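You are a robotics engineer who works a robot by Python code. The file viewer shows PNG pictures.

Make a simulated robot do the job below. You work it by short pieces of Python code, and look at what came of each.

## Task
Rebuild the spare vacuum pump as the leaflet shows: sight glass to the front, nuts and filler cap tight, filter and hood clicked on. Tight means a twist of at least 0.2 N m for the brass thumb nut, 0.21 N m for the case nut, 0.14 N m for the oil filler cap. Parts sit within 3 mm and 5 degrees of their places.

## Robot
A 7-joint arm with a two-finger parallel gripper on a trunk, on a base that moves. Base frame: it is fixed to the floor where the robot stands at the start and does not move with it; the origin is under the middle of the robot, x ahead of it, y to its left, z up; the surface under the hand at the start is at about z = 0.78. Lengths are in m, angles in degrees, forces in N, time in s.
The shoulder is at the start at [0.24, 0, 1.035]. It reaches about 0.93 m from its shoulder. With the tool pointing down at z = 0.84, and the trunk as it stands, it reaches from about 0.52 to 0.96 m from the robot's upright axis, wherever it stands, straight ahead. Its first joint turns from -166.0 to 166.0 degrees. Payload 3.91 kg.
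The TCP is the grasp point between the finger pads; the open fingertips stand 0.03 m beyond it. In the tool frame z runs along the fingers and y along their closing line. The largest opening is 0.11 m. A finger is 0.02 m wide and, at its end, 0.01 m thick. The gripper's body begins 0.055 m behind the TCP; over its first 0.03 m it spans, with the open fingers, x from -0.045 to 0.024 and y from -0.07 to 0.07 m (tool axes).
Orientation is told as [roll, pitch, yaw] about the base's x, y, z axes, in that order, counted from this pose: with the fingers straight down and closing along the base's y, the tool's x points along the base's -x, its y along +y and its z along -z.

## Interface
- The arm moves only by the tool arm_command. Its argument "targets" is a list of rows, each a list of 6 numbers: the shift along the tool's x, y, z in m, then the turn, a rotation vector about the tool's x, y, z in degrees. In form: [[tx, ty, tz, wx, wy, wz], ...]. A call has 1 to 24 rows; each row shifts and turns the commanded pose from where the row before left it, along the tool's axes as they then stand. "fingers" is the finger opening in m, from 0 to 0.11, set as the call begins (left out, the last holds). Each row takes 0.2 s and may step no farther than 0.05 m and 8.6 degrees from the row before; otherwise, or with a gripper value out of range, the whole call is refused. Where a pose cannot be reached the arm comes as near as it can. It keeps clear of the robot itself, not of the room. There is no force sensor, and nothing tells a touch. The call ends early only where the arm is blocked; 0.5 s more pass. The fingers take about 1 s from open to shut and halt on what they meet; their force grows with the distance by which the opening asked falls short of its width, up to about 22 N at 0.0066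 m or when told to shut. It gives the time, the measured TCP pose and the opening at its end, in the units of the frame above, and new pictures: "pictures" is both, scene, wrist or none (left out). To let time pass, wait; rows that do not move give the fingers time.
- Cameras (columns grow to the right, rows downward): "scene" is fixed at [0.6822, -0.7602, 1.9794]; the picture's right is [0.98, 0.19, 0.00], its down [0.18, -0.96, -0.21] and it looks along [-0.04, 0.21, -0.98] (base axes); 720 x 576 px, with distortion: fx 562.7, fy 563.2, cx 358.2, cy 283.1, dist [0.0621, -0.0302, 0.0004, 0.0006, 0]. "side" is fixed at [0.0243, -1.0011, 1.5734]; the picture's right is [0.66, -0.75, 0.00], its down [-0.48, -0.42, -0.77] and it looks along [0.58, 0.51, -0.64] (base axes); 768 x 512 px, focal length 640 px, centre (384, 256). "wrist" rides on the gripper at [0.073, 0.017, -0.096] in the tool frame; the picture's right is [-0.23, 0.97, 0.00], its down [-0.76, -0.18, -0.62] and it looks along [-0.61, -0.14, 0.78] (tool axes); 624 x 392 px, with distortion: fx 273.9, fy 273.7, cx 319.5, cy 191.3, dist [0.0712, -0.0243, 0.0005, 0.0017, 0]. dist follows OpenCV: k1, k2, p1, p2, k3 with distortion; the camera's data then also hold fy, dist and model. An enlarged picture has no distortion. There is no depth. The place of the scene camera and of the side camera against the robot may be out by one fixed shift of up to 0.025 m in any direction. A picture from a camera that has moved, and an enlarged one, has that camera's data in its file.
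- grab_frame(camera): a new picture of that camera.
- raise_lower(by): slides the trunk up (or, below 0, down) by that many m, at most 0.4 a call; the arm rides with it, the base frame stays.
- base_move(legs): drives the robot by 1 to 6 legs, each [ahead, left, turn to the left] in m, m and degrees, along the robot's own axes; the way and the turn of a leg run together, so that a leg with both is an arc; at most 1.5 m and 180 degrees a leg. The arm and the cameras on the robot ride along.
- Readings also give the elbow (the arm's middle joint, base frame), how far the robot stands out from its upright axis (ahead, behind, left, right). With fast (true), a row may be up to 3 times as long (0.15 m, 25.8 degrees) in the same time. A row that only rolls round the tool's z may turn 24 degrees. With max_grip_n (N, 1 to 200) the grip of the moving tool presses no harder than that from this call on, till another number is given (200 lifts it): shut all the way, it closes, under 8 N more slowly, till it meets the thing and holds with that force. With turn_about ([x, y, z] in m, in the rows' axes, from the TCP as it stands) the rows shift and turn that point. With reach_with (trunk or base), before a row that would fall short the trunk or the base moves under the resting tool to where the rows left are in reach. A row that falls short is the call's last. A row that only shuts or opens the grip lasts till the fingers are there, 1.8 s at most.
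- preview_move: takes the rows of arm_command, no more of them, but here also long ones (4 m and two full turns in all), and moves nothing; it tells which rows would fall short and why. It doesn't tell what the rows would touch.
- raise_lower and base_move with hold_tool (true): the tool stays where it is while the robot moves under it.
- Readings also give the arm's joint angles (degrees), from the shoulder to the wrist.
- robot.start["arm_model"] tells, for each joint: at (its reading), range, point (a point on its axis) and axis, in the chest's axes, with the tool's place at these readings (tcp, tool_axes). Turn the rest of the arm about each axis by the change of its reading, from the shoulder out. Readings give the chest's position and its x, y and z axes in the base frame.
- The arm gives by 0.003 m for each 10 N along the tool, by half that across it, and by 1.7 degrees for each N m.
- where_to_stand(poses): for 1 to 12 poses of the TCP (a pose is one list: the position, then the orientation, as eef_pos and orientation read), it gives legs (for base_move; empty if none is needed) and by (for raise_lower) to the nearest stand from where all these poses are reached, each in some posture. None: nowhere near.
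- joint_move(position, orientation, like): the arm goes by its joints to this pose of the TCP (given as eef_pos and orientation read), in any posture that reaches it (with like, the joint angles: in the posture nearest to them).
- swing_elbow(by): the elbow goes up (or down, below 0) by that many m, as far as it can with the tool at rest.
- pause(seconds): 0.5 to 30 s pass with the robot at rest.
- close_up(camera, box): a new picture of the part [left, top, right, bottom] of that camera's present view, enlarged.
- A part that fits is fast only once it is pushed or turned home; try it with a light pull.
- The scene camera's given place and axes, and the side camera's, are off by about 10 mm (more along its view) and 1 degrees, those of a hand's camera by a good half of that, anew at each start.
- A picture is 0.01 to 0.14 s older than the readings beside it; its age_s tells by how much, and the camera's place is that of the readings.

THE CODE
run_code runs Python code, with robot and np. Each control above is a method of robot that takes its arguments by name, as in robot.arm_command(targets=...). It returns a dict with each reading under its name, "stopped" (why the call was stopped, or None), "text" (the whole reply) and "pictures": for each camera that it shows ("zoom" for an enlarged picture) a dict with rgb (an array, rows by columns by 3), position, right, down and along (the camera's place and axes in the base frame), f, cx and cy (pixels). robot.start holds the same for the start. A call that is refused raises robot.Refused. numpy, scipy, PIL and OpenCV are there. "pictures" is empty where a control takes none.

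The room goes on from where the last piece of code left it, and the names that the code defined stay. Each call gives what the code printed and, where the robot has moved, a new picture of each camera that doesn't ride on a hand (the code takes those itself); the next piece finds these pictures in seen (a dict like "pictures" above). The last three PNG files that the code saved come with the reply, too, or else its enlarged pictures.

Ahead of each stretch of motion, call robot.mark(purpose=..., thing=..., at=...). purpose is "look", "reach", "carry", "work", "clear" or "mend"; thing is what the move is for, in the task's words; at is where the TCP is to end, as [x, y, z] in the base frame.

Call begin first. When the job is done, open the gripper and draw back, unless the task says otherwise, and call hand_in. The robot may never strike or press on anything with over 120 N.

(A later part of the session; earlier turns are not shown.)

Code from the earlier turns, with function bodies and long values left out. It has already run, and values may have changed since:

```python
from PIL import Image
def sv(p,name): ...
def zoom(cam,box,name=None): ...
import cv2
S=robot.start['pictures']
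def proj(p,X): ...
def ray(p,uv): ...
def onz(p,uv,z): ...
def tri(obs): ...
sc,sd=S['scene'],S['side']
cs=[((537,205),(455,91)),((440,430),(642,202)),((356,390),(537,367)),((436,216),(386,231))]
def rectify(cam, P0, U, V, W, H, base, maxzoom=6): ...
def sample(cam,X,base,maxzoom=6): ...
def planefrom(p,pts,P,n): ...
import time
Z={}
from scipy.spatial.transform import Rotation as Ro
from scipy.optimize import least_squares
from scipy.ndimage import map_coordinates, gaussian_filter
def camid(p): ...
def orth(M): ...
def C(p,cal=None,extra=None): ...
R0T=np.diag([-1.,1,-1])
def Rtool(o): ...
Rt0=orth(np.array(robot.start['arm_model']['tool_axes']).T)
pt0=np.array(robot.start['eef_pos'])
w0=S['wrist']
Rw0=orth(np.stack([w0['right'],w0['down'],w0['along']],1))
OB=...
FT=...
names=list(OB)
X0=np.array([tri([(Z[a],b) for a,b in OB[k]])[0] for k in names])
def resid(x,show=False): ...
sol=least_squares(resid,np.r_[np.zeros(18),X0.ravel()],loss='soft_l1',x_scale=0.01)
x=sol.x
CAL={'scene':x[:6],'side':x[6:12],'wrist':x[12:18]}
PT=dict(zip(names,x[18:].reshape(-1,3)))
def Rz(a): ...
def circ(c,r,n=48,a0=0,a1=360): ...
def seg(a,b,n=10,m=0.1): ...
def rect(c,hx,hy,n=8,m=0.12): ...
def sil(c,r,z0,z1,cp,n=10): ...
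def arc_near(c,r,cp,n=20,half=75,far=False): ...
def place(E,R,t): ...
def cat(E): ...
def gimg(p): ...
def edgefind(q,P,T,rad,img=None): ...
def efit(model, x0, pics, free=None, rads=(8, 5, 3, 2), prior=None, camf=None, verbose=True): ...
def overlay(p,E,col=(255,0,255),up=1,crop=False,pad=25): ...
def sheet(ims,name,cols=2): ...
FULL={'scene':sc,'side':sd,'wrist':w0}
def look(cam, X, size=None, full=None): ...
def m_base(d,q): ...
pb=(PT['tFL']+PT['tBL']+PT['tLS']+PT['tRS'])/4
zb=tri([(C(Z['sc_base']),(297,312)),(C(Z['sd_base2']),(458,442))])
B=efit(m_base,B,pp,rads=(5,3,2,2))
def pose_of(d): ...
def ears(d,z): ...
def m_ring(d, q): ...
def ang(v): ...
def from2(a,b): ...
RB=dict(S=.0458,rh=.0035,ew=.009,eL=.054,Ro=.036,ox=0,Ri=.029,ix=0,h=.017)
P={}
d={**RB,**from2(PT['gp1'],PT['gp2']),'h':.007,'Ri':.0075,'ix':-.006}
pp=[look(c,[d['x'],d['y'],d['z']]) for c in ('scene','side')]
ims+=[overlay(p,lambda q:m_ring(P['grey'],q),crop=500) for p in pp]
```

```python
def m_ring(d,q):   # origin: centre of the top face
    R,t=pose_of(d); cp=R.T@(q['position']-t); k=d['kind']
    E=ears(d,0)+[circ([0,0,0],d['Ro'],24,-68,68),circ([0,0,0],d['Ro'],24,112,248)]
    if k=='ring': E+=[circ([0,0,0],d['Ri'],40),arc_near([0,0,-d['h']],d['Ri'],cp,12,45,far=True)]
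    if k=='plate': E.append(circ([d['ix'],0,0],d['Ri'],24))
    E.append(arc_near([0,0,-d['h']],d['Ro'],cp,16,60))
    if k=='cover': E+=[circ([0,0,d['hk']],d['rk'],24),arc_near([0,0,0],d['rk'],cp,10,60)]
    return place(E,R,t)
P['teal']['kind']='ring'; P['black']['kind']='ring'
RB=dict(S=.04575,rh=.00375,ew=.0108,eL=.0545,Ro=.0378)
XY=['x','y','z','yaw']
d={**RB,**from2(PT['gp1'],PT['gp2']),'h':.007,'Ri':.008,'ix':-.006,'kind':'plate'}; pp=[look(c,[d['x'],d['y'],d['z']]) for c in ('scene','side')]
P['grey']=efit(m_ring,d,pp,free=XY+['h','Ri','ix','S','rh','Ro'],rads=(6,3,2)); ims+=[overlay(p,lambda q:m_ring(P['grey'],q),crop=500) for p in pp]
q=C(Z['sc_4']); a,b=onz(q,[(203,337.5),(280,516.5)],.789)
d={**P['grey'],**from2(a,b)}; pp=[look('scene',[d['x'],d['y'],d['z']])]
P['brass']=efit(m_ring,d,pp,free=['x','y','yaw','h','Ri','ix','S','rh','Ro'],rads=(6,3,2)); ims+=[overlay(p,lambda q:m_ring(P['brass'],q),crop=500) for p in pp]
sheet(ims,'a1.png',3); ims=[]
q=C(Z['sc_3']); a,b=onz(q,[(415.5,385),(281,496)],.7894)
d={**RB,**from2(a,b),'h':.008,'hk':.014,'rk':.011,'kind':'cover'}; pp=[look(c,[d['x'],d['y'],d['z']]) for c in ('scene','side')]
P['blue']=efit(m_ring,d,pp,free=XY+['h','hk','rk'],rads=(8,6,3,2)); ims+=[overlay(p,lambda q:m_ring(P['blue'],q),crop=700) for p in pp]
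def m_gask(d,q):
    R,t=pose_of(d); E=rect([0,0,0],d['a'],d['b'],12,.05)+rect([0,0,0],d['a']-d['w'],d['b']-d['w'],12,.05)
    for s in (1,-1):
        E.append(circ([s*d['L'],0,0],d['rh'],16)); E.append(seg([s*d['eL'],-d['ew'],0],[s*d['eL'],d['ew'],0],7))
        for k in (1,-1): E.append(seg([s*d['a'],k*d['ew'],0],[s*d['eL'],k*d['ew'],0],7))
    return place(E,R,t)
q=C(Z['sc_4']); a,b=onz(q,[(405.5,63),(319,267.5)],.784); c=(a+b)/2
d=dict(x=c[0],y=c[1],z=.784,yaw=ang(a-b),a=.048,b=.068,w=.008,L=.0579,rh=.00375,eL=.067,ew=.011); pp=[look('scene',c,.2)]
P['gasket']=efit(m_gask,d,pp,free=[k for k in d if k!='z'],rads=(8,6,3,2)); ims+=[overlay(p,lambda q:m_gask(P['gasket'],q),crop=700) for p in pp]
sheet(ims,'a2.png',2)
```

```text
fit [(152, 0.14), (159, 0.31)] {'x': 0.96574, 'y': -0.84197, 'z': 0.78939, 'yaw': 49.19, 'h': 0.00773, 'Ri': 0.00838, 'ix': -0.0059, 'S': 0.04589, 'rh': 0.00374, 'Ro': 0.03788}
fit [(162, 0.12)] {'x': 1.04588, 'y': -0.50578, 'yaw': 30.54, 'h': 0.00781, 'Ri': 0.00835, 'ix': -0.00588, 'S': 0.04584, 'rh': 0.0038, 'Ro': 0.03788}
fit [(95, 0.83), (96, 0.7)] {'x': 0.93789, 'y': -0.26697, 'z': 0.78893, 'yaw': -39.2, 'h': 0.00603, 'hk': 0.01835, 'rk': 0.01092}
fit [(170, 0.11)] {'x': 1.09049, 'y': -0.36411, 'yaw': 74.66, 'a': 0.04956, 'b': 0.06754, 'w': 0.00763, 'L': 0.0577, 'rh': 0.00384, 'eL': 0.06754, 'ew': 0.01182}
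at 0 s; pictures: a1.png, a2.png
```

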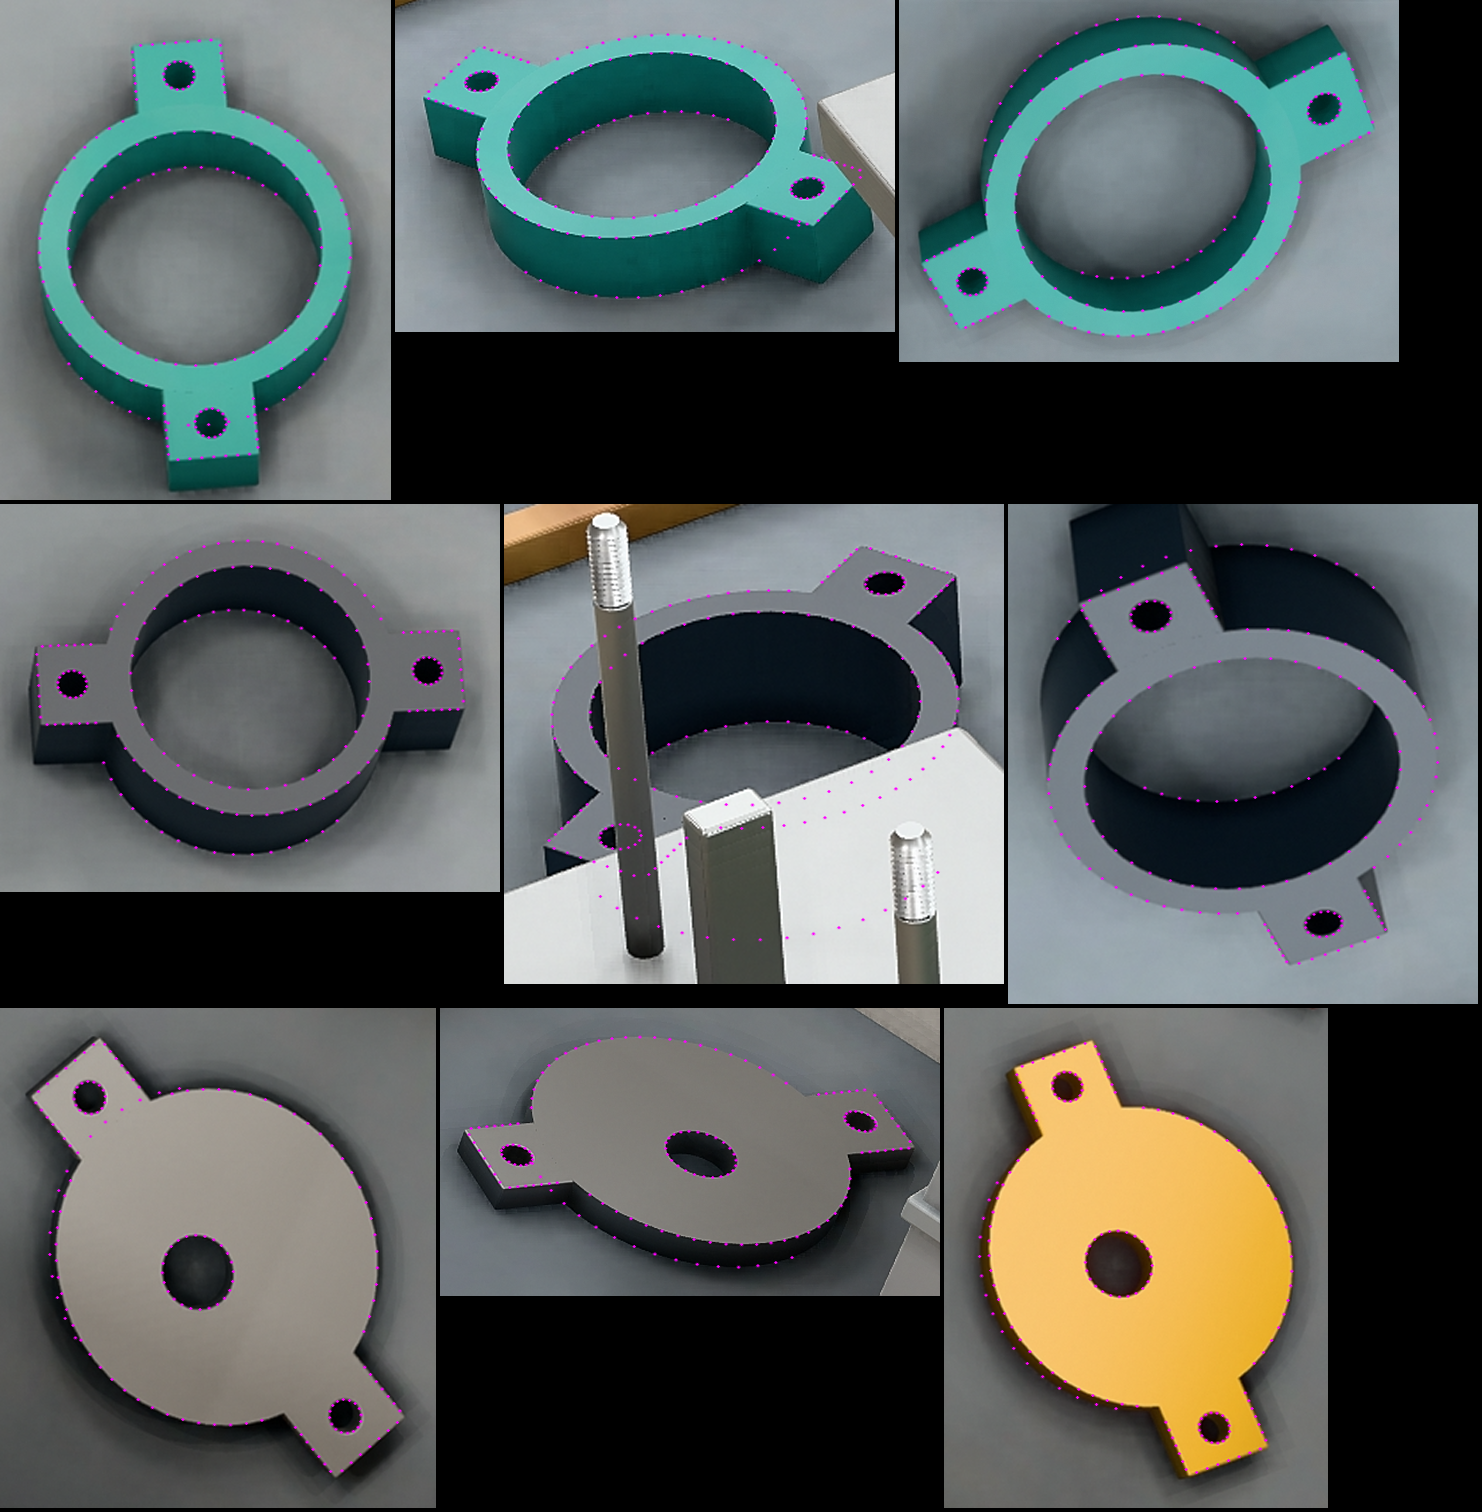

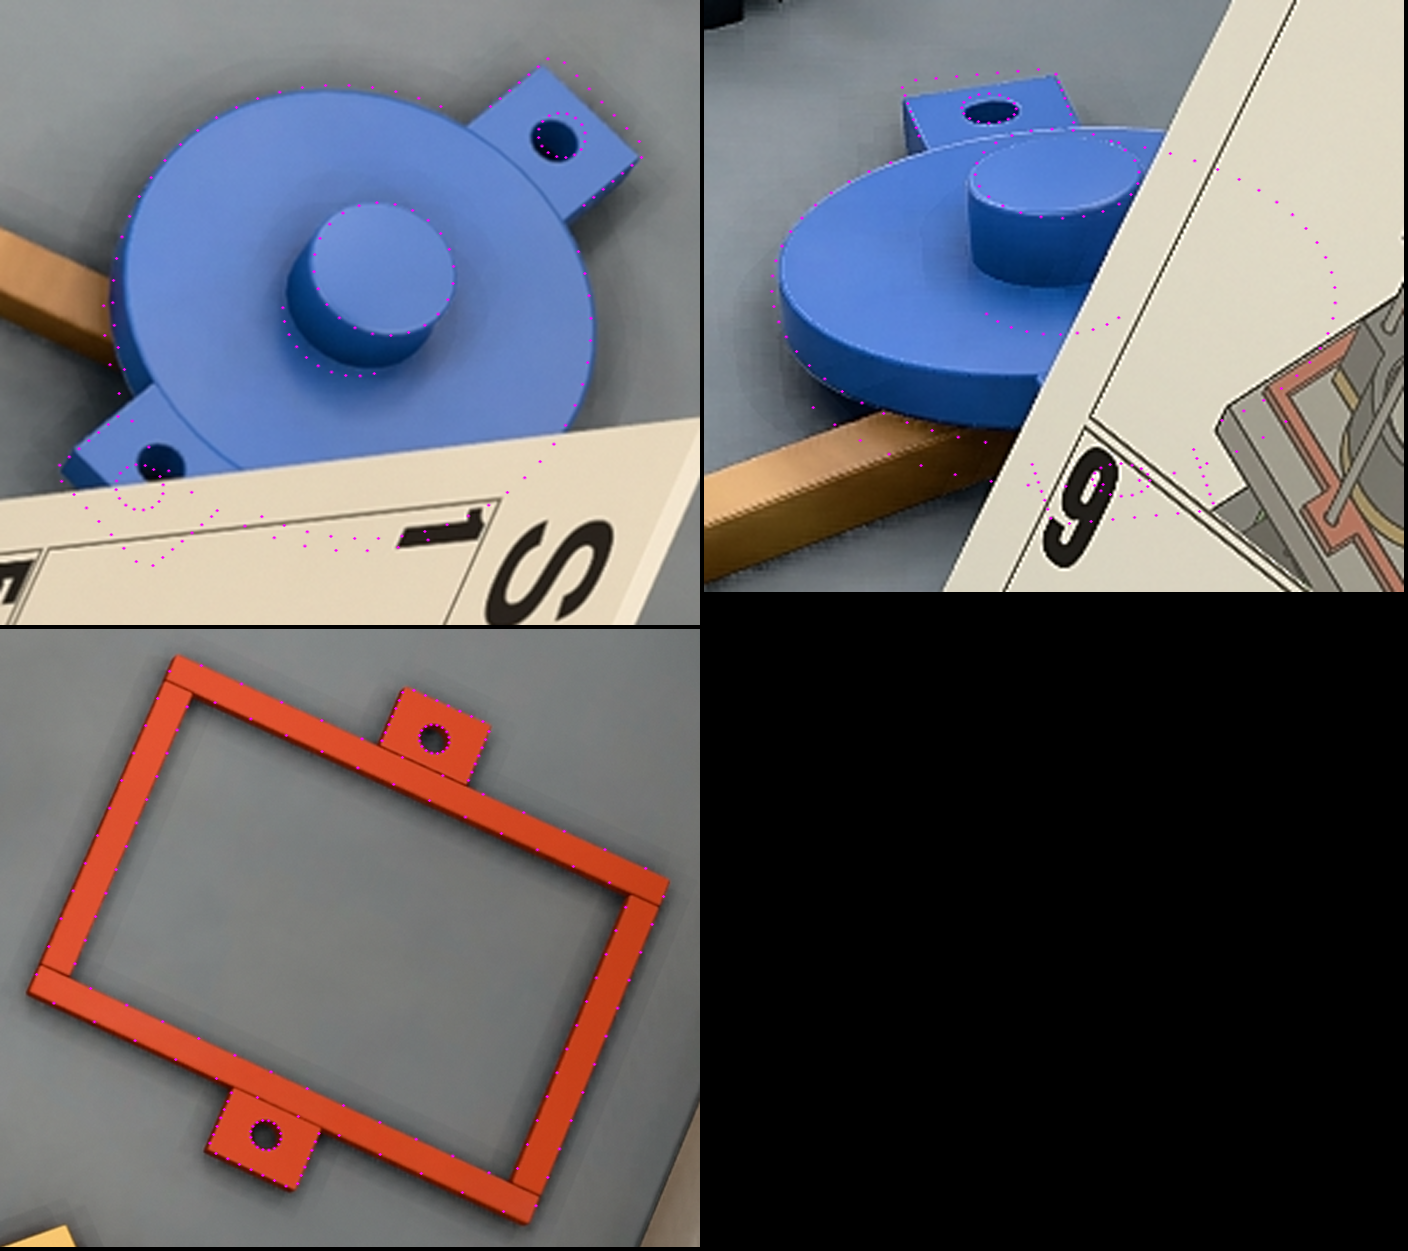

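```python
def m_cover(d,q):  # origin: centre of the disc's top
    R,t=pose_of(d); cp=R.T@(q['position']-t)
    E=ears(d,-d['de'])+[circ([0,0,0],d['Ro'],48),arc_near([0,0,-d['h']],d['Ro'],cp,16,60),circ([0,0,d['hk']],d['rk'],24),arc_near([0,0,0],d['rk'],cp,10,60)]
    return place(E,R,t)
d=dict(P['blue']); d.update(x=.9355,y=-.266,z=.797,rx=-5,ry=4,de=.002,h=.010,hk=.012,rk=.011)
pp=[look(c,[d['x'],d['y'],d['z']]) for c in ('scene','side')]
# start from clicked points
pk=tri([(C(Z['sc_3']),(356,429)),(C(Z['sd_3']),(616,251))]); print(pk)
def f(v):
    e=dict(d); e.update(zip(['x','y','z','yaw','rx','ry'],v)); R,t=pose_of(e)
    return np.r_[(R@[0,.0458,-.002]+t-PT['bl'])*1e3,(R@[0,0,.012]+t-pk[0])*1e3,(proj(C(Z['sc_3']),R@[0,-.0458,-.002]+t)[0]-[281,496])*.4]
v=least_squares(f,[d[k] for k in ['x','y','z','yaw','rx','ry']]).x; print(v); d.update(zip(['x','y','z','yaw','rx','ry'],v))
P['blue']=efit(m_cover,d,pp,free=XY+['rx','ry','de','h','hk','rk'],rads=(6,4,3,2)); ims=[overlay(p,lambda q:m_cover(P['blue'],q),crop=600) for p in pp]
sheet(ims,'a1.png',2)
def m_rotor(d,q):  # origin top centre; slots along local y; hole long side along local x
    R,t=pose_of(d); cp=R.T@(q['position']-t)
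    E=[circ([0,0,0],d['R'],20,-78,78),circ([0,0,0],d['R'],20,102,258),arc_near([0,0,-d['h']],d['R'],cp,16,60)]+rect([0,0,0],d['a'],d['b'],5,.2)
    for s in (1,-1):
        E.append(seg([-d['sw'],s*d['s0'],0],[d['sw'],s*d['s0'],0],4,.25))
        for k in (1,-1): E.append(seg([k*d['sw'],s*d['s0'],0],[k*d['sw'],s*d['R'],0],7,.15))
    return place(E,R,t)
ims=[]
for nm,pt,pic,a,b,h in (('rot1','r1','sc_1',(553,245),(618,342),.025),('rot2','r2','sc_3',(481,191),(458,281),.017)):
    c=PT[pt]; A,B_=onz(C(Z[pic]),[a,b],c[2])
    d=dict(x=c[0],y=c[1],z=c[2],yaw=ang(A-B_)-90,R=.0235,h=h,a=.0066,b=.004,sw=.0036,s0=.008); pp=[look(k,c) for k in ('scene','side')]
    P[nm]=efit(m_rotor,d,pp,rads=(5,3,2,2)); ims+=[overlay(p,lambda q:m_rotor(P[nm],q),crop=600) for p in pp]
sheet(ims,'a2.png',2)
def m_vane(d,q):  # origin top centre; length along local y
    R,t=pose_of(d); cp=R.T@(q['position']-t); E=rect([0,0,0],d['a'],d['b'],6,.15); sx,sy=np.sign(cp[:2])
    for k in ((sx,-sy),(-sx,sy)): E.append(seg([k[0]*d['a'],k[1]*d['b'],0],[k[0]*d['a'],k[1]*d['b'],-d['h']*.7],8))
    E.append(seg([-d['a'],sy*d['b'],-d['h']],[d['a'],sy*d['b'],-d['h']],4,.2))
    return place(E,R,t)
ims=[]
for nm,a,b,h in (('vk1',(320,128),(240,224),.025),('vk2',(264,229),(315,319),.025),('vb1',(236,92),(139,292),.017),('vb2',(182,192),(211,391),.017)):
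    c,r=tri([(C(Z['sc_1']),a),(C(Z['sd_1']),b)]); d=dict(x=c[0],y=c[1],z=c[2],yaw=-17,a=.003,b=.009,h=h); pp=[look(k,c) for k in ('scene','side','wrist')]
    P[nm]=efit(m_vane,d,pp,rads=(5,3,2,2)); ims+=[overlay(p,lambda q:m_vane(P[nm],q),crop=400) for p in pp]
sheet(ims,'a3.png',3)
```

```text
(array([ 0.9374, -0.2686,  0.8087]), array([0.001, 0.001]))
[  0.9372  -0.2686   0.7974 -39.2043  -5.1962   5.7391]
fit [(144, 0.3), (113, 0.21)] {'x': 0.93735, 'y': -0.26832, 'z': 0.79629, 'yaw': -38.59, 'rx': -8.73, 'ry': 2.46, 'de': 0.00015, 'h': 0.00795, 'hk': 0.01061, 'rk': 0.01158}
fit [(110, 0.06), (112, 0.09)] {'x': 0.58272, 'y': -0.55521, 'z': 0.80675, 'yaw': 45.46, 'R': 0.02392, 'h': 0.0255, 'a': 0.00648, 'b': 0.00391, 'sw': 0.0035, 's0': 0.00856}
fit [(105, 0.05), (112, 0.07)] {'x': 0.97894, 'y': -0.15855, 'z': 0.79713, 'yaw': -6.22, 'R': 0.02385, 'h': 0.01745, 'a': 0.00649, 'b': 0.00388, 'sw': 0.00353, 's0': 0.00852}
fit [(44, 0.76), (44, 0.13), (44, 0.18)] {'x': 0.46222, 'y': -0.50982, 'z': 0.81151, 'yaw': -16.32, 'a': 0.00283, 'b': 0.00923, 'h': 0.02483}
fit [(44, 0.66), (44, 0.24), (44, 0.35)] {'x': 0.44942, 'y': -0.55596, 'z': 0.81183, 'yaw': -15.52, 'a': 0.00267, 'b': 0.00923, 'h': 0.02492}
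fit [(44, 0.53), (44, 0.14), (42, 0.46)] {'x': 0.42388, 'y': -0.49905, 'z': 0.80383, 'yaw': -15.04, 'a': 0.00273, 'b': 0.00903, 'h': 0.01753}
fit [(44, 0.66), (44, 0.28), (44, 0.43)] {'x': 0.41102, 'y': -0.54513, 'z': 0.80385, 'yaw': -15.62, 'a': 0.00274, 'b': 0.00923, 'h': 0.01699}
at 0 s; pictures: a1.png, a2.png, a3.png
```

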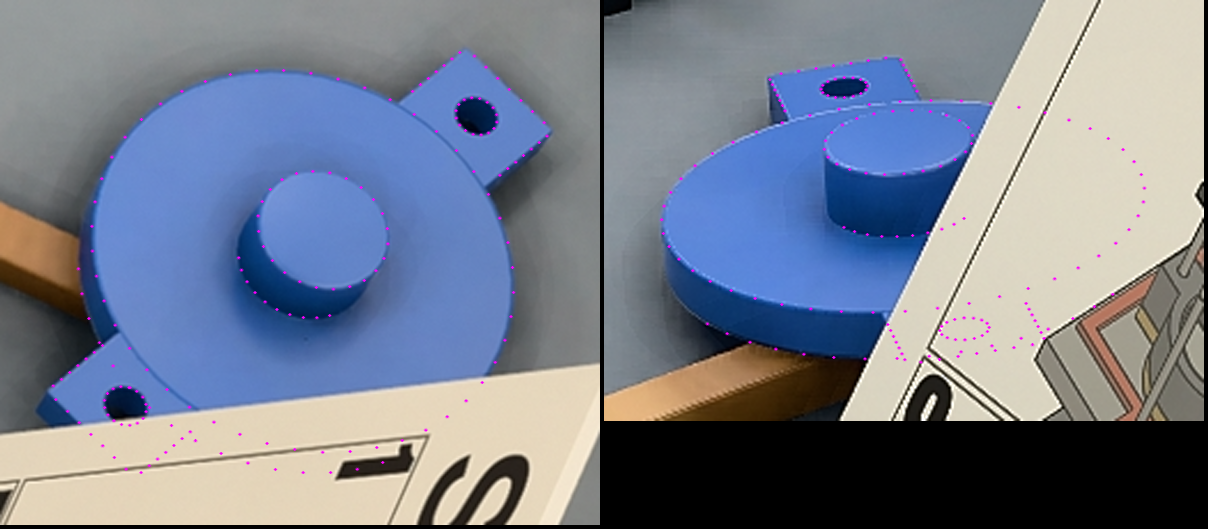

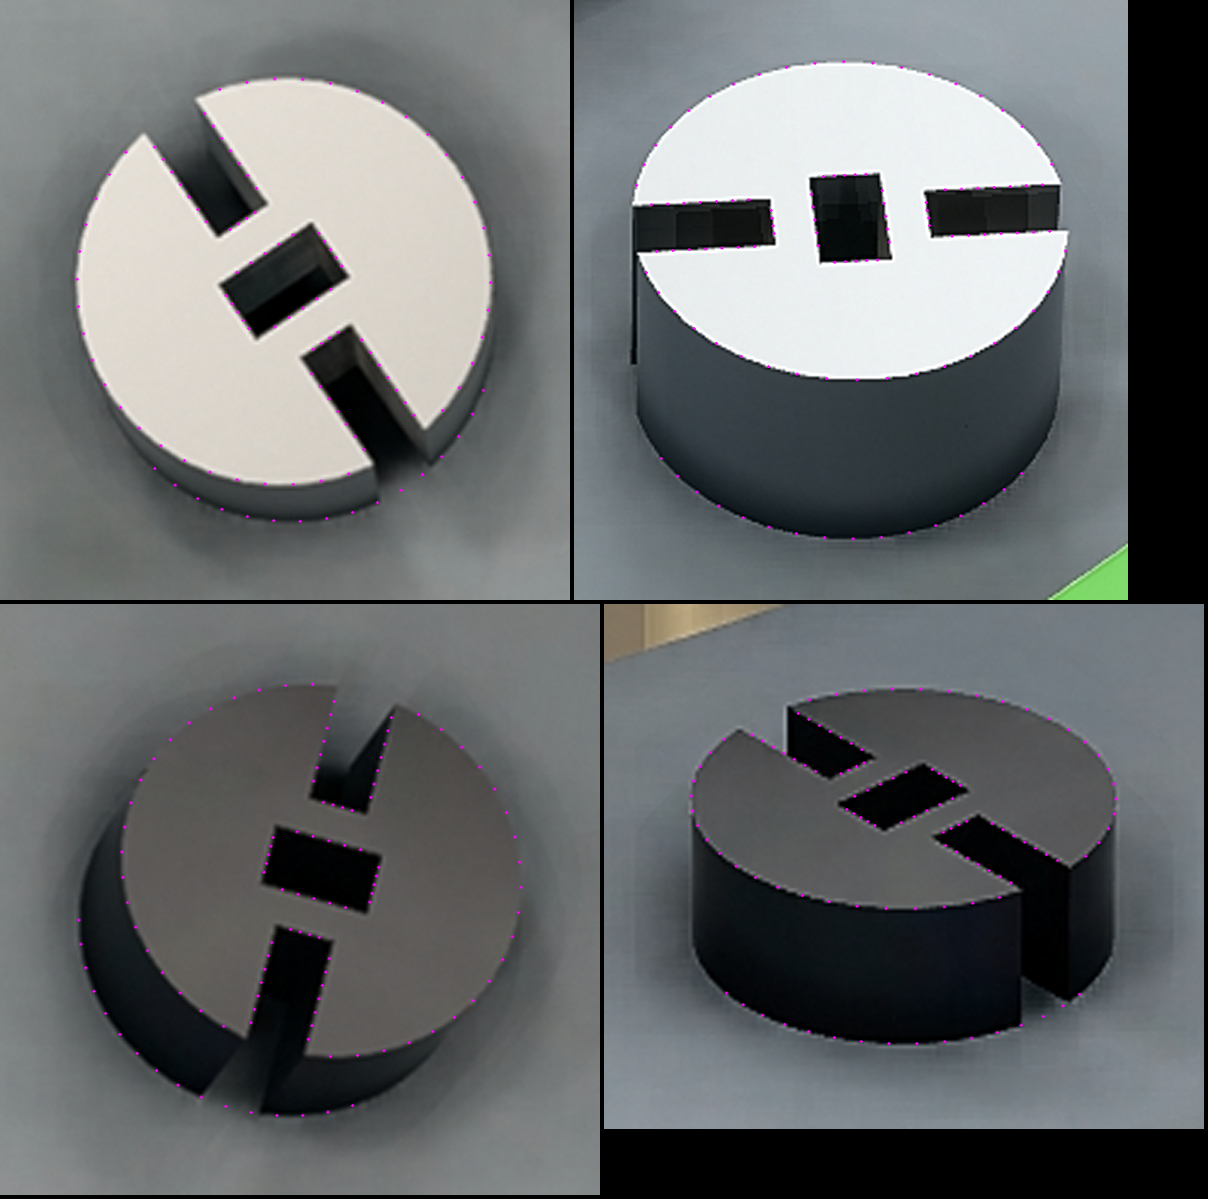

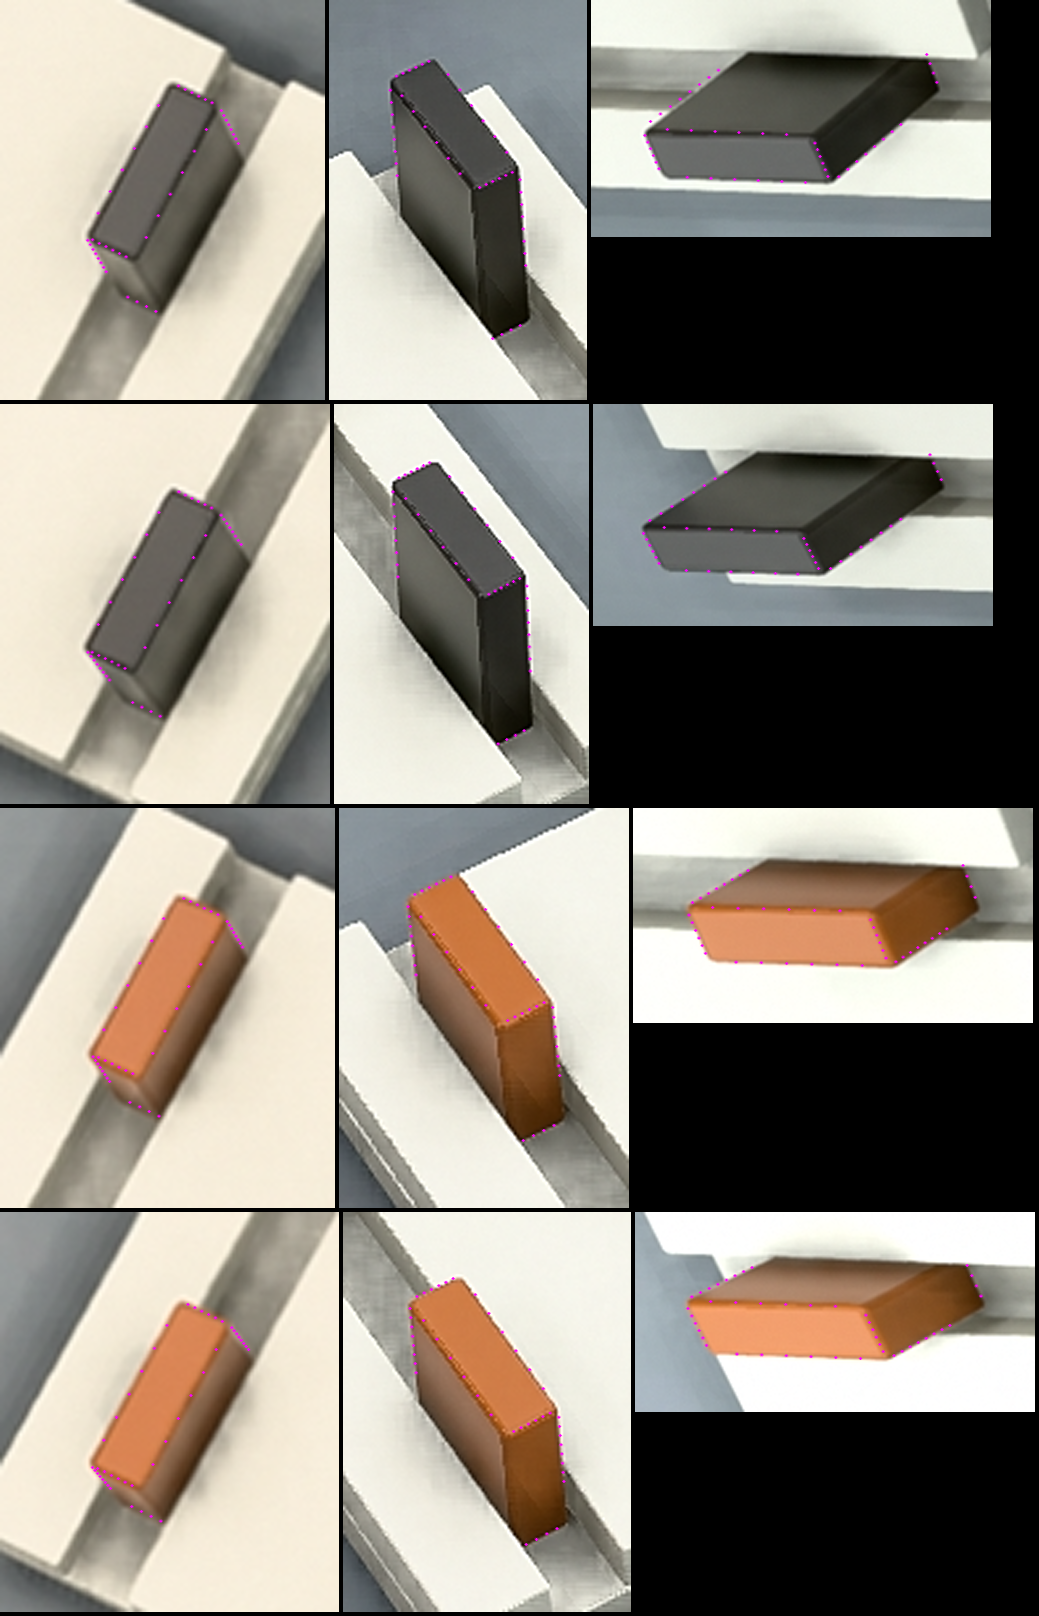

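```python
def m_cyl(d,q):  # origin top centre
    R,t=pose_of(d); cp=R.T@(q['position']-t)
    E=[arc_near([0,0,0],d['R']-d.get('ch',0),cp,18,75,far=True),arc_near([0,0,-d['h']],d['R']-d.get('cb',0),cp,16,65)]+sil([0,0],d['R'],-d['h']*.8,-d['h']*.2,cp,6)
    if 'rh' in d: E.append(circ([0,0,0],d['rh'],14))
    return place(E,R,t)
ims=[]
for nm,uv,z,R_,h,rh,cams in (('bn1',(344,415),.793,.0125,.012,.003,'ss'),('bn2',(407,205),.793,.0125,.012,.003,'sw'),('kn1',(386,266),.797,.015,.016,0,'ss'),('kn2',(478,154),.797,.015,.016,0,'ss'),('red',(398.5,439.5),.799,.014,.018,0,'ss'),('filt',(503,119),.84,.018,.059,0,'ss'),('hood',(231,326),.806,.022,.025,0,'ss')):
    c=onz(C(sc),uv,z)[0]
    if nm=='bn1': c=PT['bn1']
    if nm=='filt': c=PT['fi']
    d=dict(x=c[0],y=c[1],z=c[2],yaw=0,R=R_,h=h); 
    if rh: d['rh']=rh
    pp=[look(k,c) for k in (('scene','side') if cams=='ss' else ('scene','wrist'))]
    P[nm]=efit(m_cyl,d,pp,free=[k for k in d if k!='yaw'],rads=(10,6,3,2)); ims+=[overlay(p,lambda q:m_cyl(P[nm],q),crop=380) for p in pp]
sheet(ims,'a1.png',4)
def m_case(d,q):  # origin: centre of the top face; +x to the back, +y to the filter spigot
    R,t=pose_of(d); cp=R.T@(q['position']-t); E=rect([0,0,0],d['a'],d['b'],10,.08); sx,sy=np.sign(cp[:2])
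    for s in (1,-1):
        E.append(circ([s*d['L'],0,d['zl']],d['rh'],16)); E.append(seg([s*d['eL'],-d['ew'],d['zl']],[s*d['eL'],d['ew'],d['zl']],7))
        for k in (1,-1): E.append(seg([s*d['a'],k*d['ew'],d['zl']],[s*d['eL'],k*d['ew'],d['zl']],7))
    E+=rect([0,0,d['hh']],d['ha'],d['hb'],6,.2)
    E+=[circ([0,d['y1'],d['h1']],d['r1'],16),circ([0,d['y2'],d['h2']],d['r2'],16)]
    E+=sil([0,d['y1']],d['R1'],.002,.009,cp,4)+sil([0,d['y2']],d['R2'],.002,.007,cp,4)
    E+=[seg([sx*d['a'],-d['b'],-d['h']],[sx*d['a'],d['b'],-d['h']],10),seg([-d['a'],sy*d['b'],-d['h']],[d['a'],sy*d['b'],-d['h']],10)]
    return place(E,R,t)
c=(PT['lug1']+PT['lug2'])/2
d=dict(x=c[0],y=c[1],z=c[2],yaw=ang(PT['lug1']-PT['lug2']),a=.047,b=.065,L=.0578,zl=0,rh=.00375,eL=.068,ew=.011,hh=.016,ha=.022,hb=.006,y1=.040,h1=.014,r1=.007,y2=-.042,h2=.010,r2=.0048,R1=.011,R2=.008,h=.092)
pp=[look('scene',c,.2),look('side',c-[0,0,.03],.21)]
P['case']=efit(m_case,d,pp,rads=(6,4,3,2)); sheet([overlay(p,lambda q:m_case(P['case'],q),crop=800) for p in pp],'a2.png')
```

```text
fit [(60, 0.12), (60, 0.37)] {'x': 0.66353, 'y': -0.79939, 'z': 0.79581, 'R': 0.01227, 'h': 0.01003, 'rh': 0.00337}
fit [(59, 0.29), (59, 0.48)] {'x': 0.7133, 'y': -0.32876, 'z': 0.79411, 'R': 0.01224, 'h': 0.01255, 'rh': 0.00338}
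fit [(45, 0.8), (46, 0.24)] {'x': 0.6925, 'y': -0.47535, 'z': 0.79831, 'R': 0.01483, 'h': 0.01697}
fit [(44, 0.26), (41, 0.37)] {'x': 0.85017, 'y': -0.18207, 'z': 0.79765, 'R': 0.01481, 'h': 0.01695}
fit [(46, 0.42), (46, 0.29)] {'x': 0.77996, 'y': -0.82598, 'z': 0.79826, 'R': 0.01394, 'h': 0.01645}
fit [(46, 0.44), (44, 0.3)] {'x': 0.88255, 'y': -0.11399, 'z': 0.83995, 'R': 0.01773, 'h': 0.06021}
fit [(46, 0.08), (46, 0.13)] {'x': 0.39697, 'y': -0.66458, 'z': 0.79886, 'R': 0.02235, 'h': 0.01668}
fit [(206, 0.2), (206, 0.23)] {'x': 0.54744, 'y': -0.6924, 'z': 0.87299, 'yaw': 82.74, 'a': 0.04673, 'b': 0.06522, 'L': 0.05784, 'zl': 0.00035, 'rh': 0.00391, 'eL': 0.06769, 'ew': 0.01179, 'hh': 0.01772, 'ha': 0.02126, 'hb': 0.0054, 'y1': 0.03985, 'h1': 0.01369, 'r1': 0.00685, 'y2': -0.04198, 'h2': 0.01051, 'r2': 0.00487, 'R1': 0.01095, 'R2': 0.00754, 'h': 0.09174}
at 0 s; pictures: a1.png, a2.png
```

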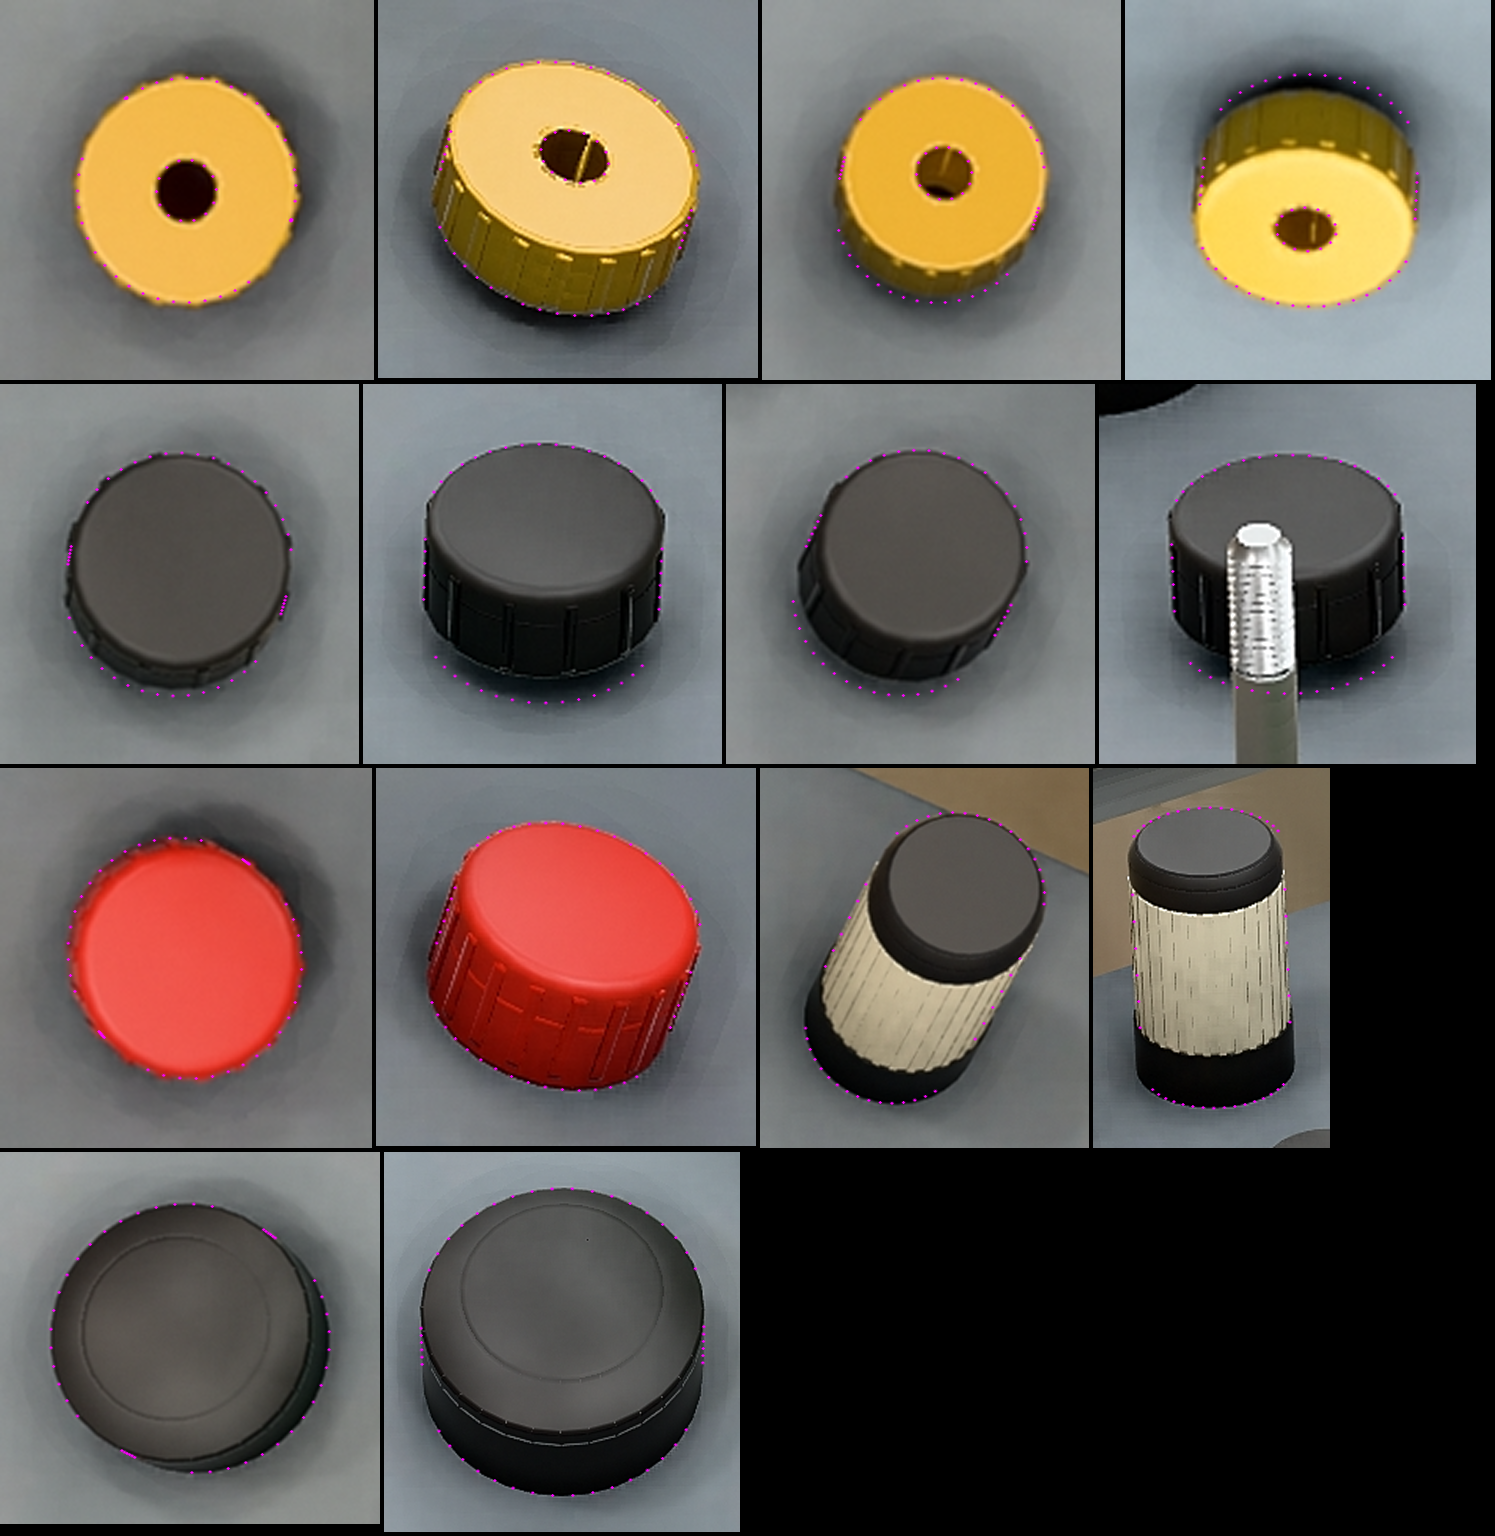

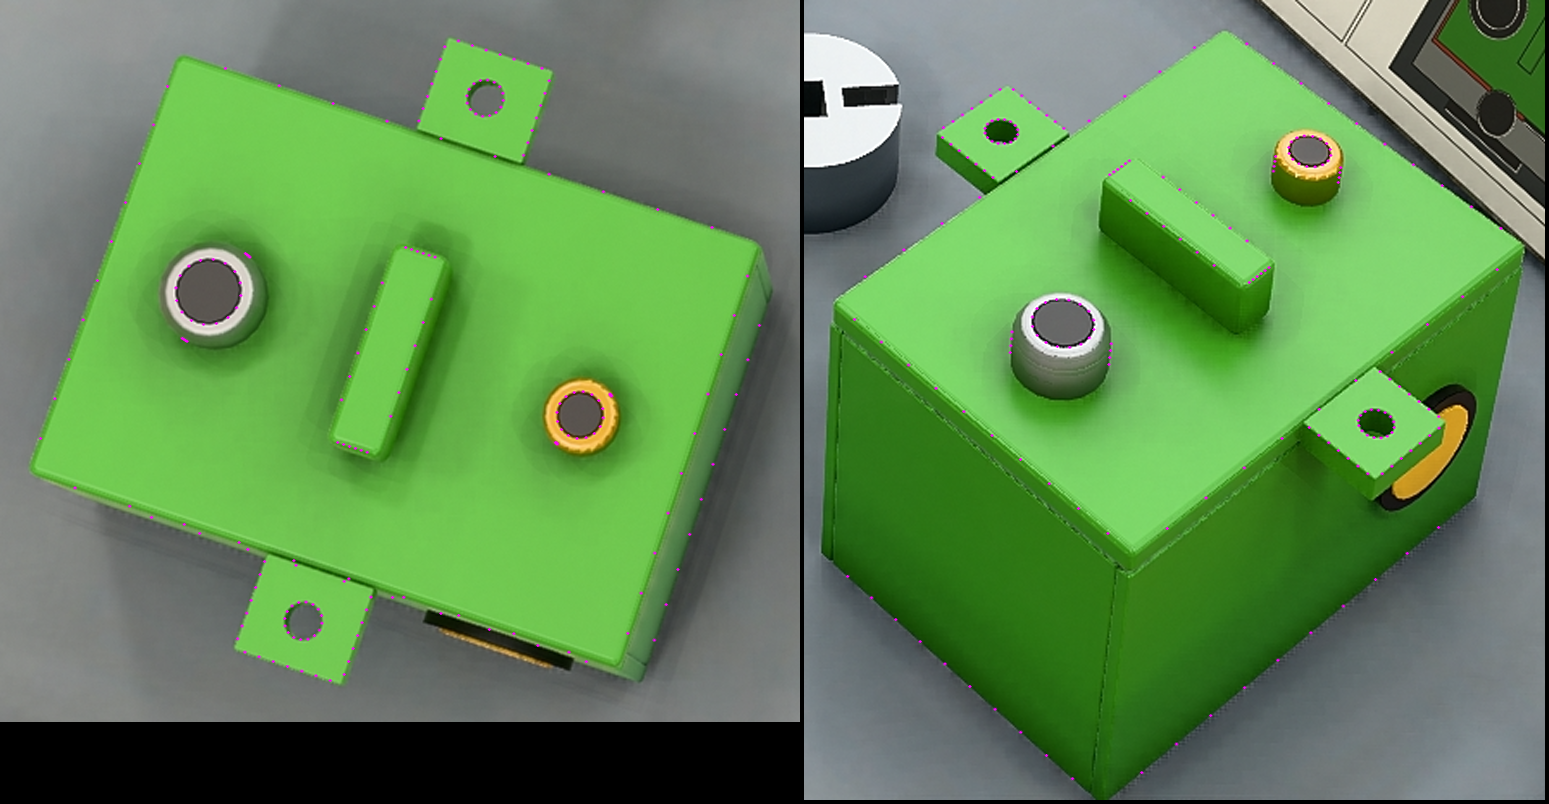

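```python
def boxE(lo,hi,n=12):
    E=[]; import itertools
    for ax in range(3):
        o=[i for i in range(3) if i!=ax]
        for a,b in itertools.product((0,1),(0,1)):
            p=np.array(lo,float); p[o[0]]=(lo,hi)[a][o[0]]; p[o[1]]=(lo,hi)[b][o[1]]; q=p.copy(); q[ax]=hi[ax]; E.append(seg(p,q,n,0))
    return E
G=boxE([-.022,-.058,-.075],[.022,.058,-.055],16)+boxE([-.048,-.03,-.13],[-.022,.03,-.08])+boxE([-.01,-.065,.01],[.01,-.055,.03],6)+boxE([-.01,-.07,-.055],[.01,-.055,.01],8)+boxE([.058,.002,-.115],[.092,.034,-.085],6)
pp=[zoom('scene',[205,0,335,104]),zoom('side',[50,40,260,180]),zoom('wrist',[0,0,624,392])]
sheet([overlay(p,place(G,Rt0,pt0)) for p in pp],'a1.png')
scC,sdC=C(sc),C(sd)
uu=np.array([np.cos(np.radians(-15.7)),np.sin(np.radians(-15.7)),0]); vv=np.array([-uu[1],uu[0],0])
def UV(X): X=np.asarray(X); return np.round([X@uu,X@vv,X[2]],3)
for a,b in cs: X,r=tri([(scC,a),(sdC,b)]); print('leaf',X,UV(X),r)
X=onz(C(Z['sd_4']),(202,263),.782)[0]; print('leaf foot',X,UV(X))
for nme,uv in dict(c1=(354,45),c2=(180,355),c3=(512,526),c4=(656,179),wood=(213,377),t2=(356,26),t2b=(676,160)).items(): X=onz(scC,uv,.78)[0]; print(nme,X,UV(X))
for nme,uv in dict(f1=(160,190),f2=(236,208),f3=(257,124),f4=(185,112)).items(): print(nme,onz(scC,uv,0.01))
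for k in P: print(k,UV([P[k]['x'],P[k]['y'],P[k]['z']]))
print('pump',UV([B['x'],B['y'],B['z']]))
sheet([zoom('scene',[360,430,620,576])['rgb'],zoom('side',[600,190,768,420])['rgb']],'a2.png')
```

```text
leaf [ 0.9274 -0.3804  1.0436] [ 0.996 -0.115  1.044] [0.0003 0.0003]
leaf [ 0.8219 -0.7845  1.0405] [ 1.003 -0.533  1.04 ] [0.0013 0.0013]
leaf [ 0.6779 -0.7454  0.7862] [ 0.854 -0.534  0.786] [0.0004 0.0004]
leaf [ 0.7811 -0.3428  0.7894] [ 0.845 -0.119  0.789] [0.0014 0.0014]
leaf foot [ 0.8597 -0.7957  0.782 ] [ 1.043 -0.533  0.782]
c1 [0.5227 0.0406 0.78  ] [0.492 0.18  0.78 ]
c2 [ 0.3009 -0.7422  0.78  ] [ 0.491 -0.633  0.78 ]
c3 [ 1.0288 -0.9433  0.78  ] [ 1.246 -0.63   0.78 ]
c4 [ 1.2473 -0.1625  0.78  ] [1.245 0.181 0.78 ]
wood [ 0.3795 -0.7739  0.78  ] [ 0.575 -0.642  0.78 ]
t2 [0.518  0.0901 0.78  ] [0.474 0.227 0.78 ]
t2b [ 1.2864 -0.1095  0.78  ] [1.268 0.243 0.78 ]
f1 [[-0.163  -0.1573  0.01  ]]
f2 [[ 0.1235 -0.1713  0.01  ]]
f3 [[0.1258 0.1664 0.01  ]]
f4 [[-0.1491  0.1607  0.01  ]]
teal [ 0.58  -0.022  0.798]
black [ 0.749 -0.016  0.806]
grey [ 1.158 -0.549  0.789]
brass [ 1.144 -0.204  0.789]
blue [ 0.975 -0.005  0.796]
gasket [ 1.148 -0.055  0.784]
rot1 [ 0.711 -0.377  0.807]
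rot2 [0.985 0.112 0.797]
vk1 [ 0.583 -0.366  0.812]
vk2 [ 0.583 -0.414  0.812]
vb1 [ 0.543 -0.366  0.804]
vb2 [ 0.543 -0.414  0.804]
bn1 [ 0.855 -0.59   0.796]
bn2 [ 0.776 -0.123  0.794]
kn1 [ 0.795 -0.27   0.798]
kn2 [0.868 0.055 0.798]
red [ 0.974 -0.584  0.798]
filt [0.88  0.129 0.84 ]
hood [ 0.562 -0.532  0.799]
case [ 0.714 -0.518  0.873]
pump [ 0.648 -0.224  0.898]
at 0 s; pictures: a1.png, a2.png
```

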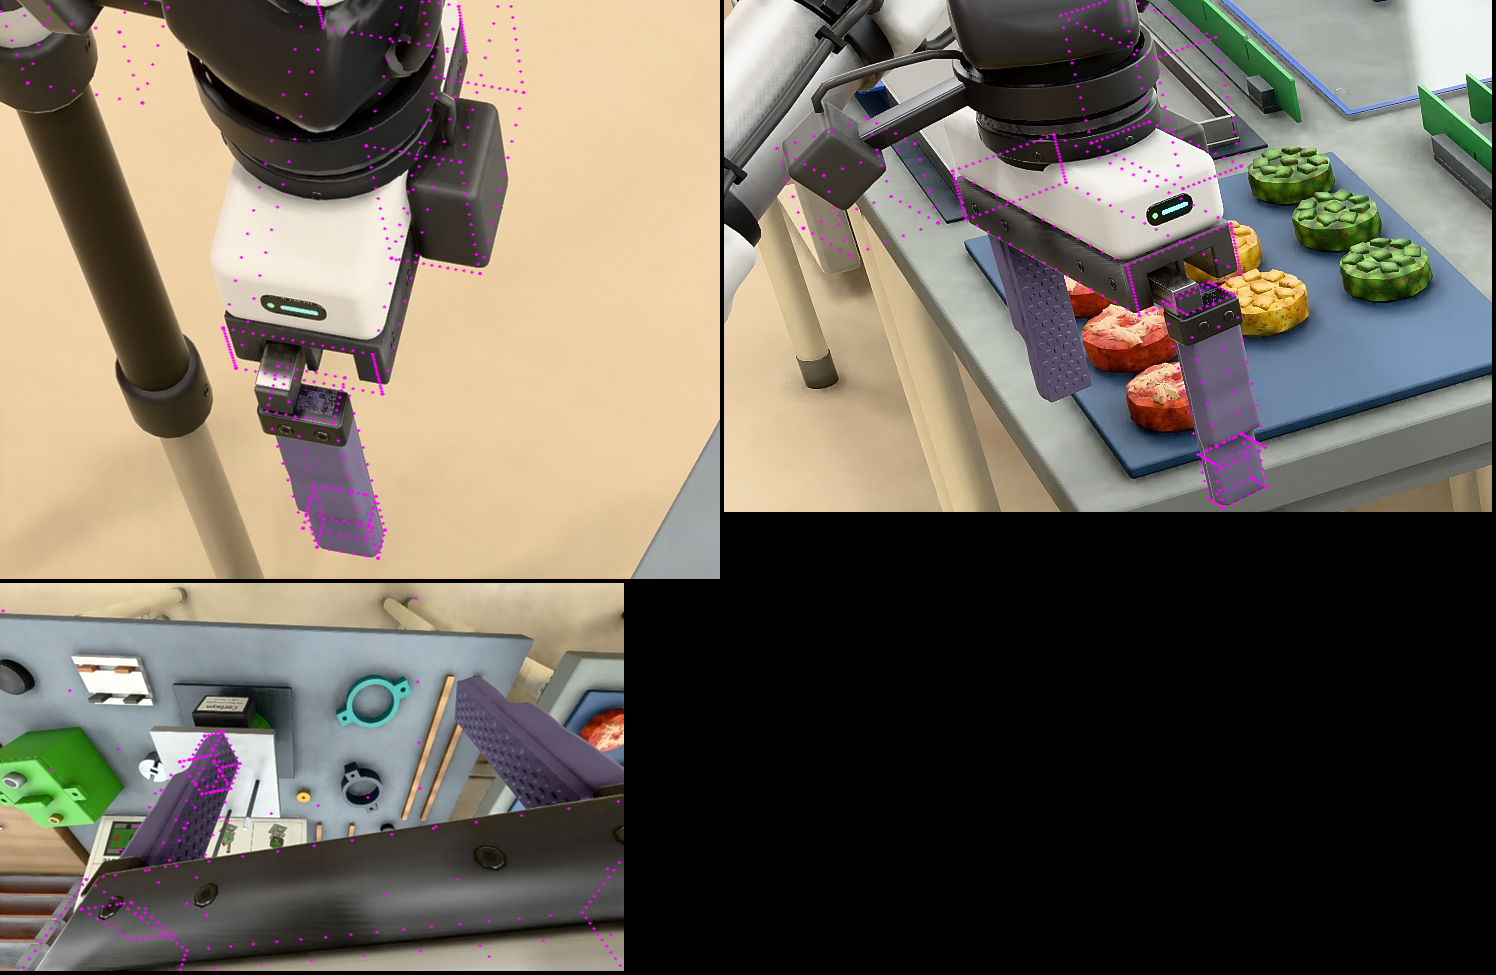

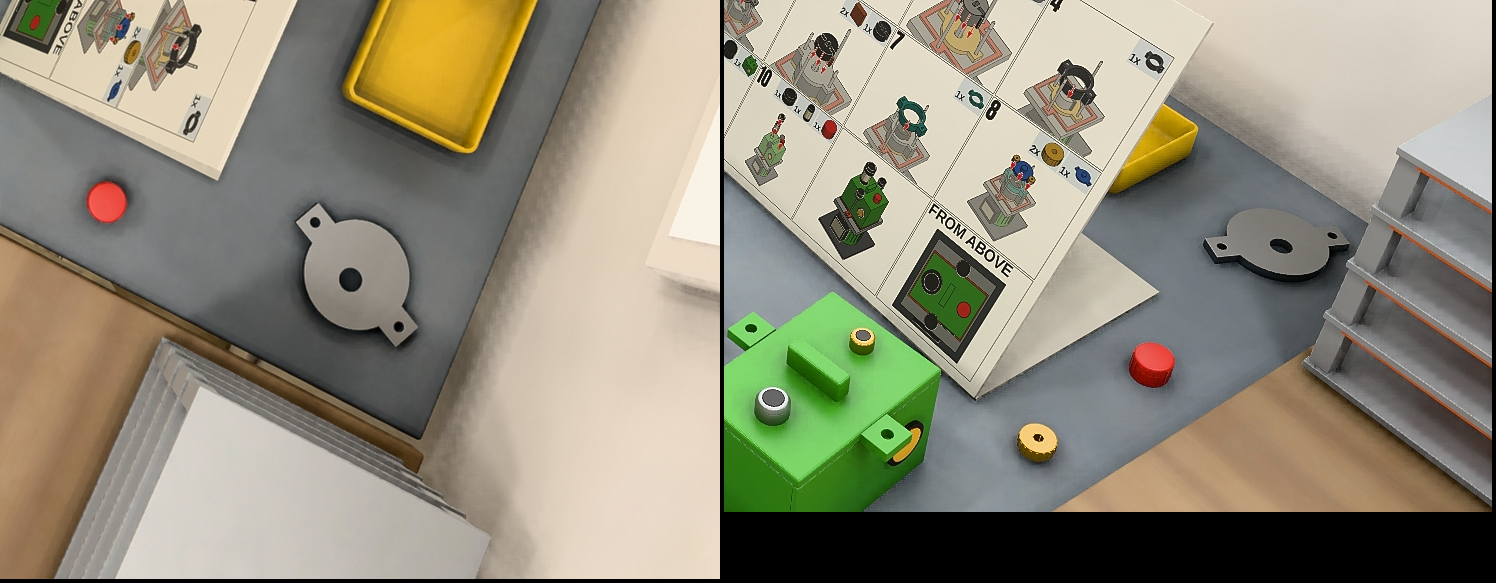

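```python
def W(u,v,z): return uu*u+vv*v+np.array([0,0,z])
for u in (1.10,1.15,1.2,1.23,1.26,1.3,1.35):
    t0=time.time(); r=robot.where_to_stand(poses=[[*map(float,W(u,-.2,.815)),0,0,-15.7]]); 
    L=r.get('legs'); print(u,r['text'].replace('\n',' '), UV([L[0][0],L[0][1],0]) if L else None,round(time.time()-t0,1))
za=zoom('scene',[360,430,620,576]); zb_=zoom('side',[600,190,768,420])
X,r=tri([(C(za),(201,386)),(C(zb_),(673,157))]); print('rack top',UV(X),r)
X,r=tri([(C(za),(162,339)),(C(zb_),(580,361))]); print('rack bottom',UV(X),r)
X,r=tri([(scC,(594,464)),(sdC,(712,143))]); print('board',UV(X),r)
print(robot.grab_frame(camera='wrist').keys())
```

```text
1.1 legs: [[0.225, -0.3, 0.0]] by: 0.0 [ 0.298 -0.228  0.   ] 0.7
1.15 legs: [[0.225, -0.3, 0.0]] by: 0.0 [ 0.298 -0.228  0.   ] 0.5
1.2 legs: [[0.225, -0.3, 0.0]] by: 0.0 [ 0.298 -0.228  0.   ] 0.6
1.23 legs: None by: None None 0.6
1.26 legs: None by: None None 0.6
1.3 legs: None by: None None 0.6
1.35 legs: None by: None None 0.6
rack top [ 1.05  -0.648  0.994] [0.0002 0.0002]
rack bottom [ 1.047 -0.65   0.811] [0.0003 0.0003]
board [ 1.246 -0.472  1.031] [0.0021 0.0021]
dict_keys(['stopped', 'text', 'taken', 'pictures'])
at 0 s; pictures: scene, side, 112_zoom.png, 113_zoom.png
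```

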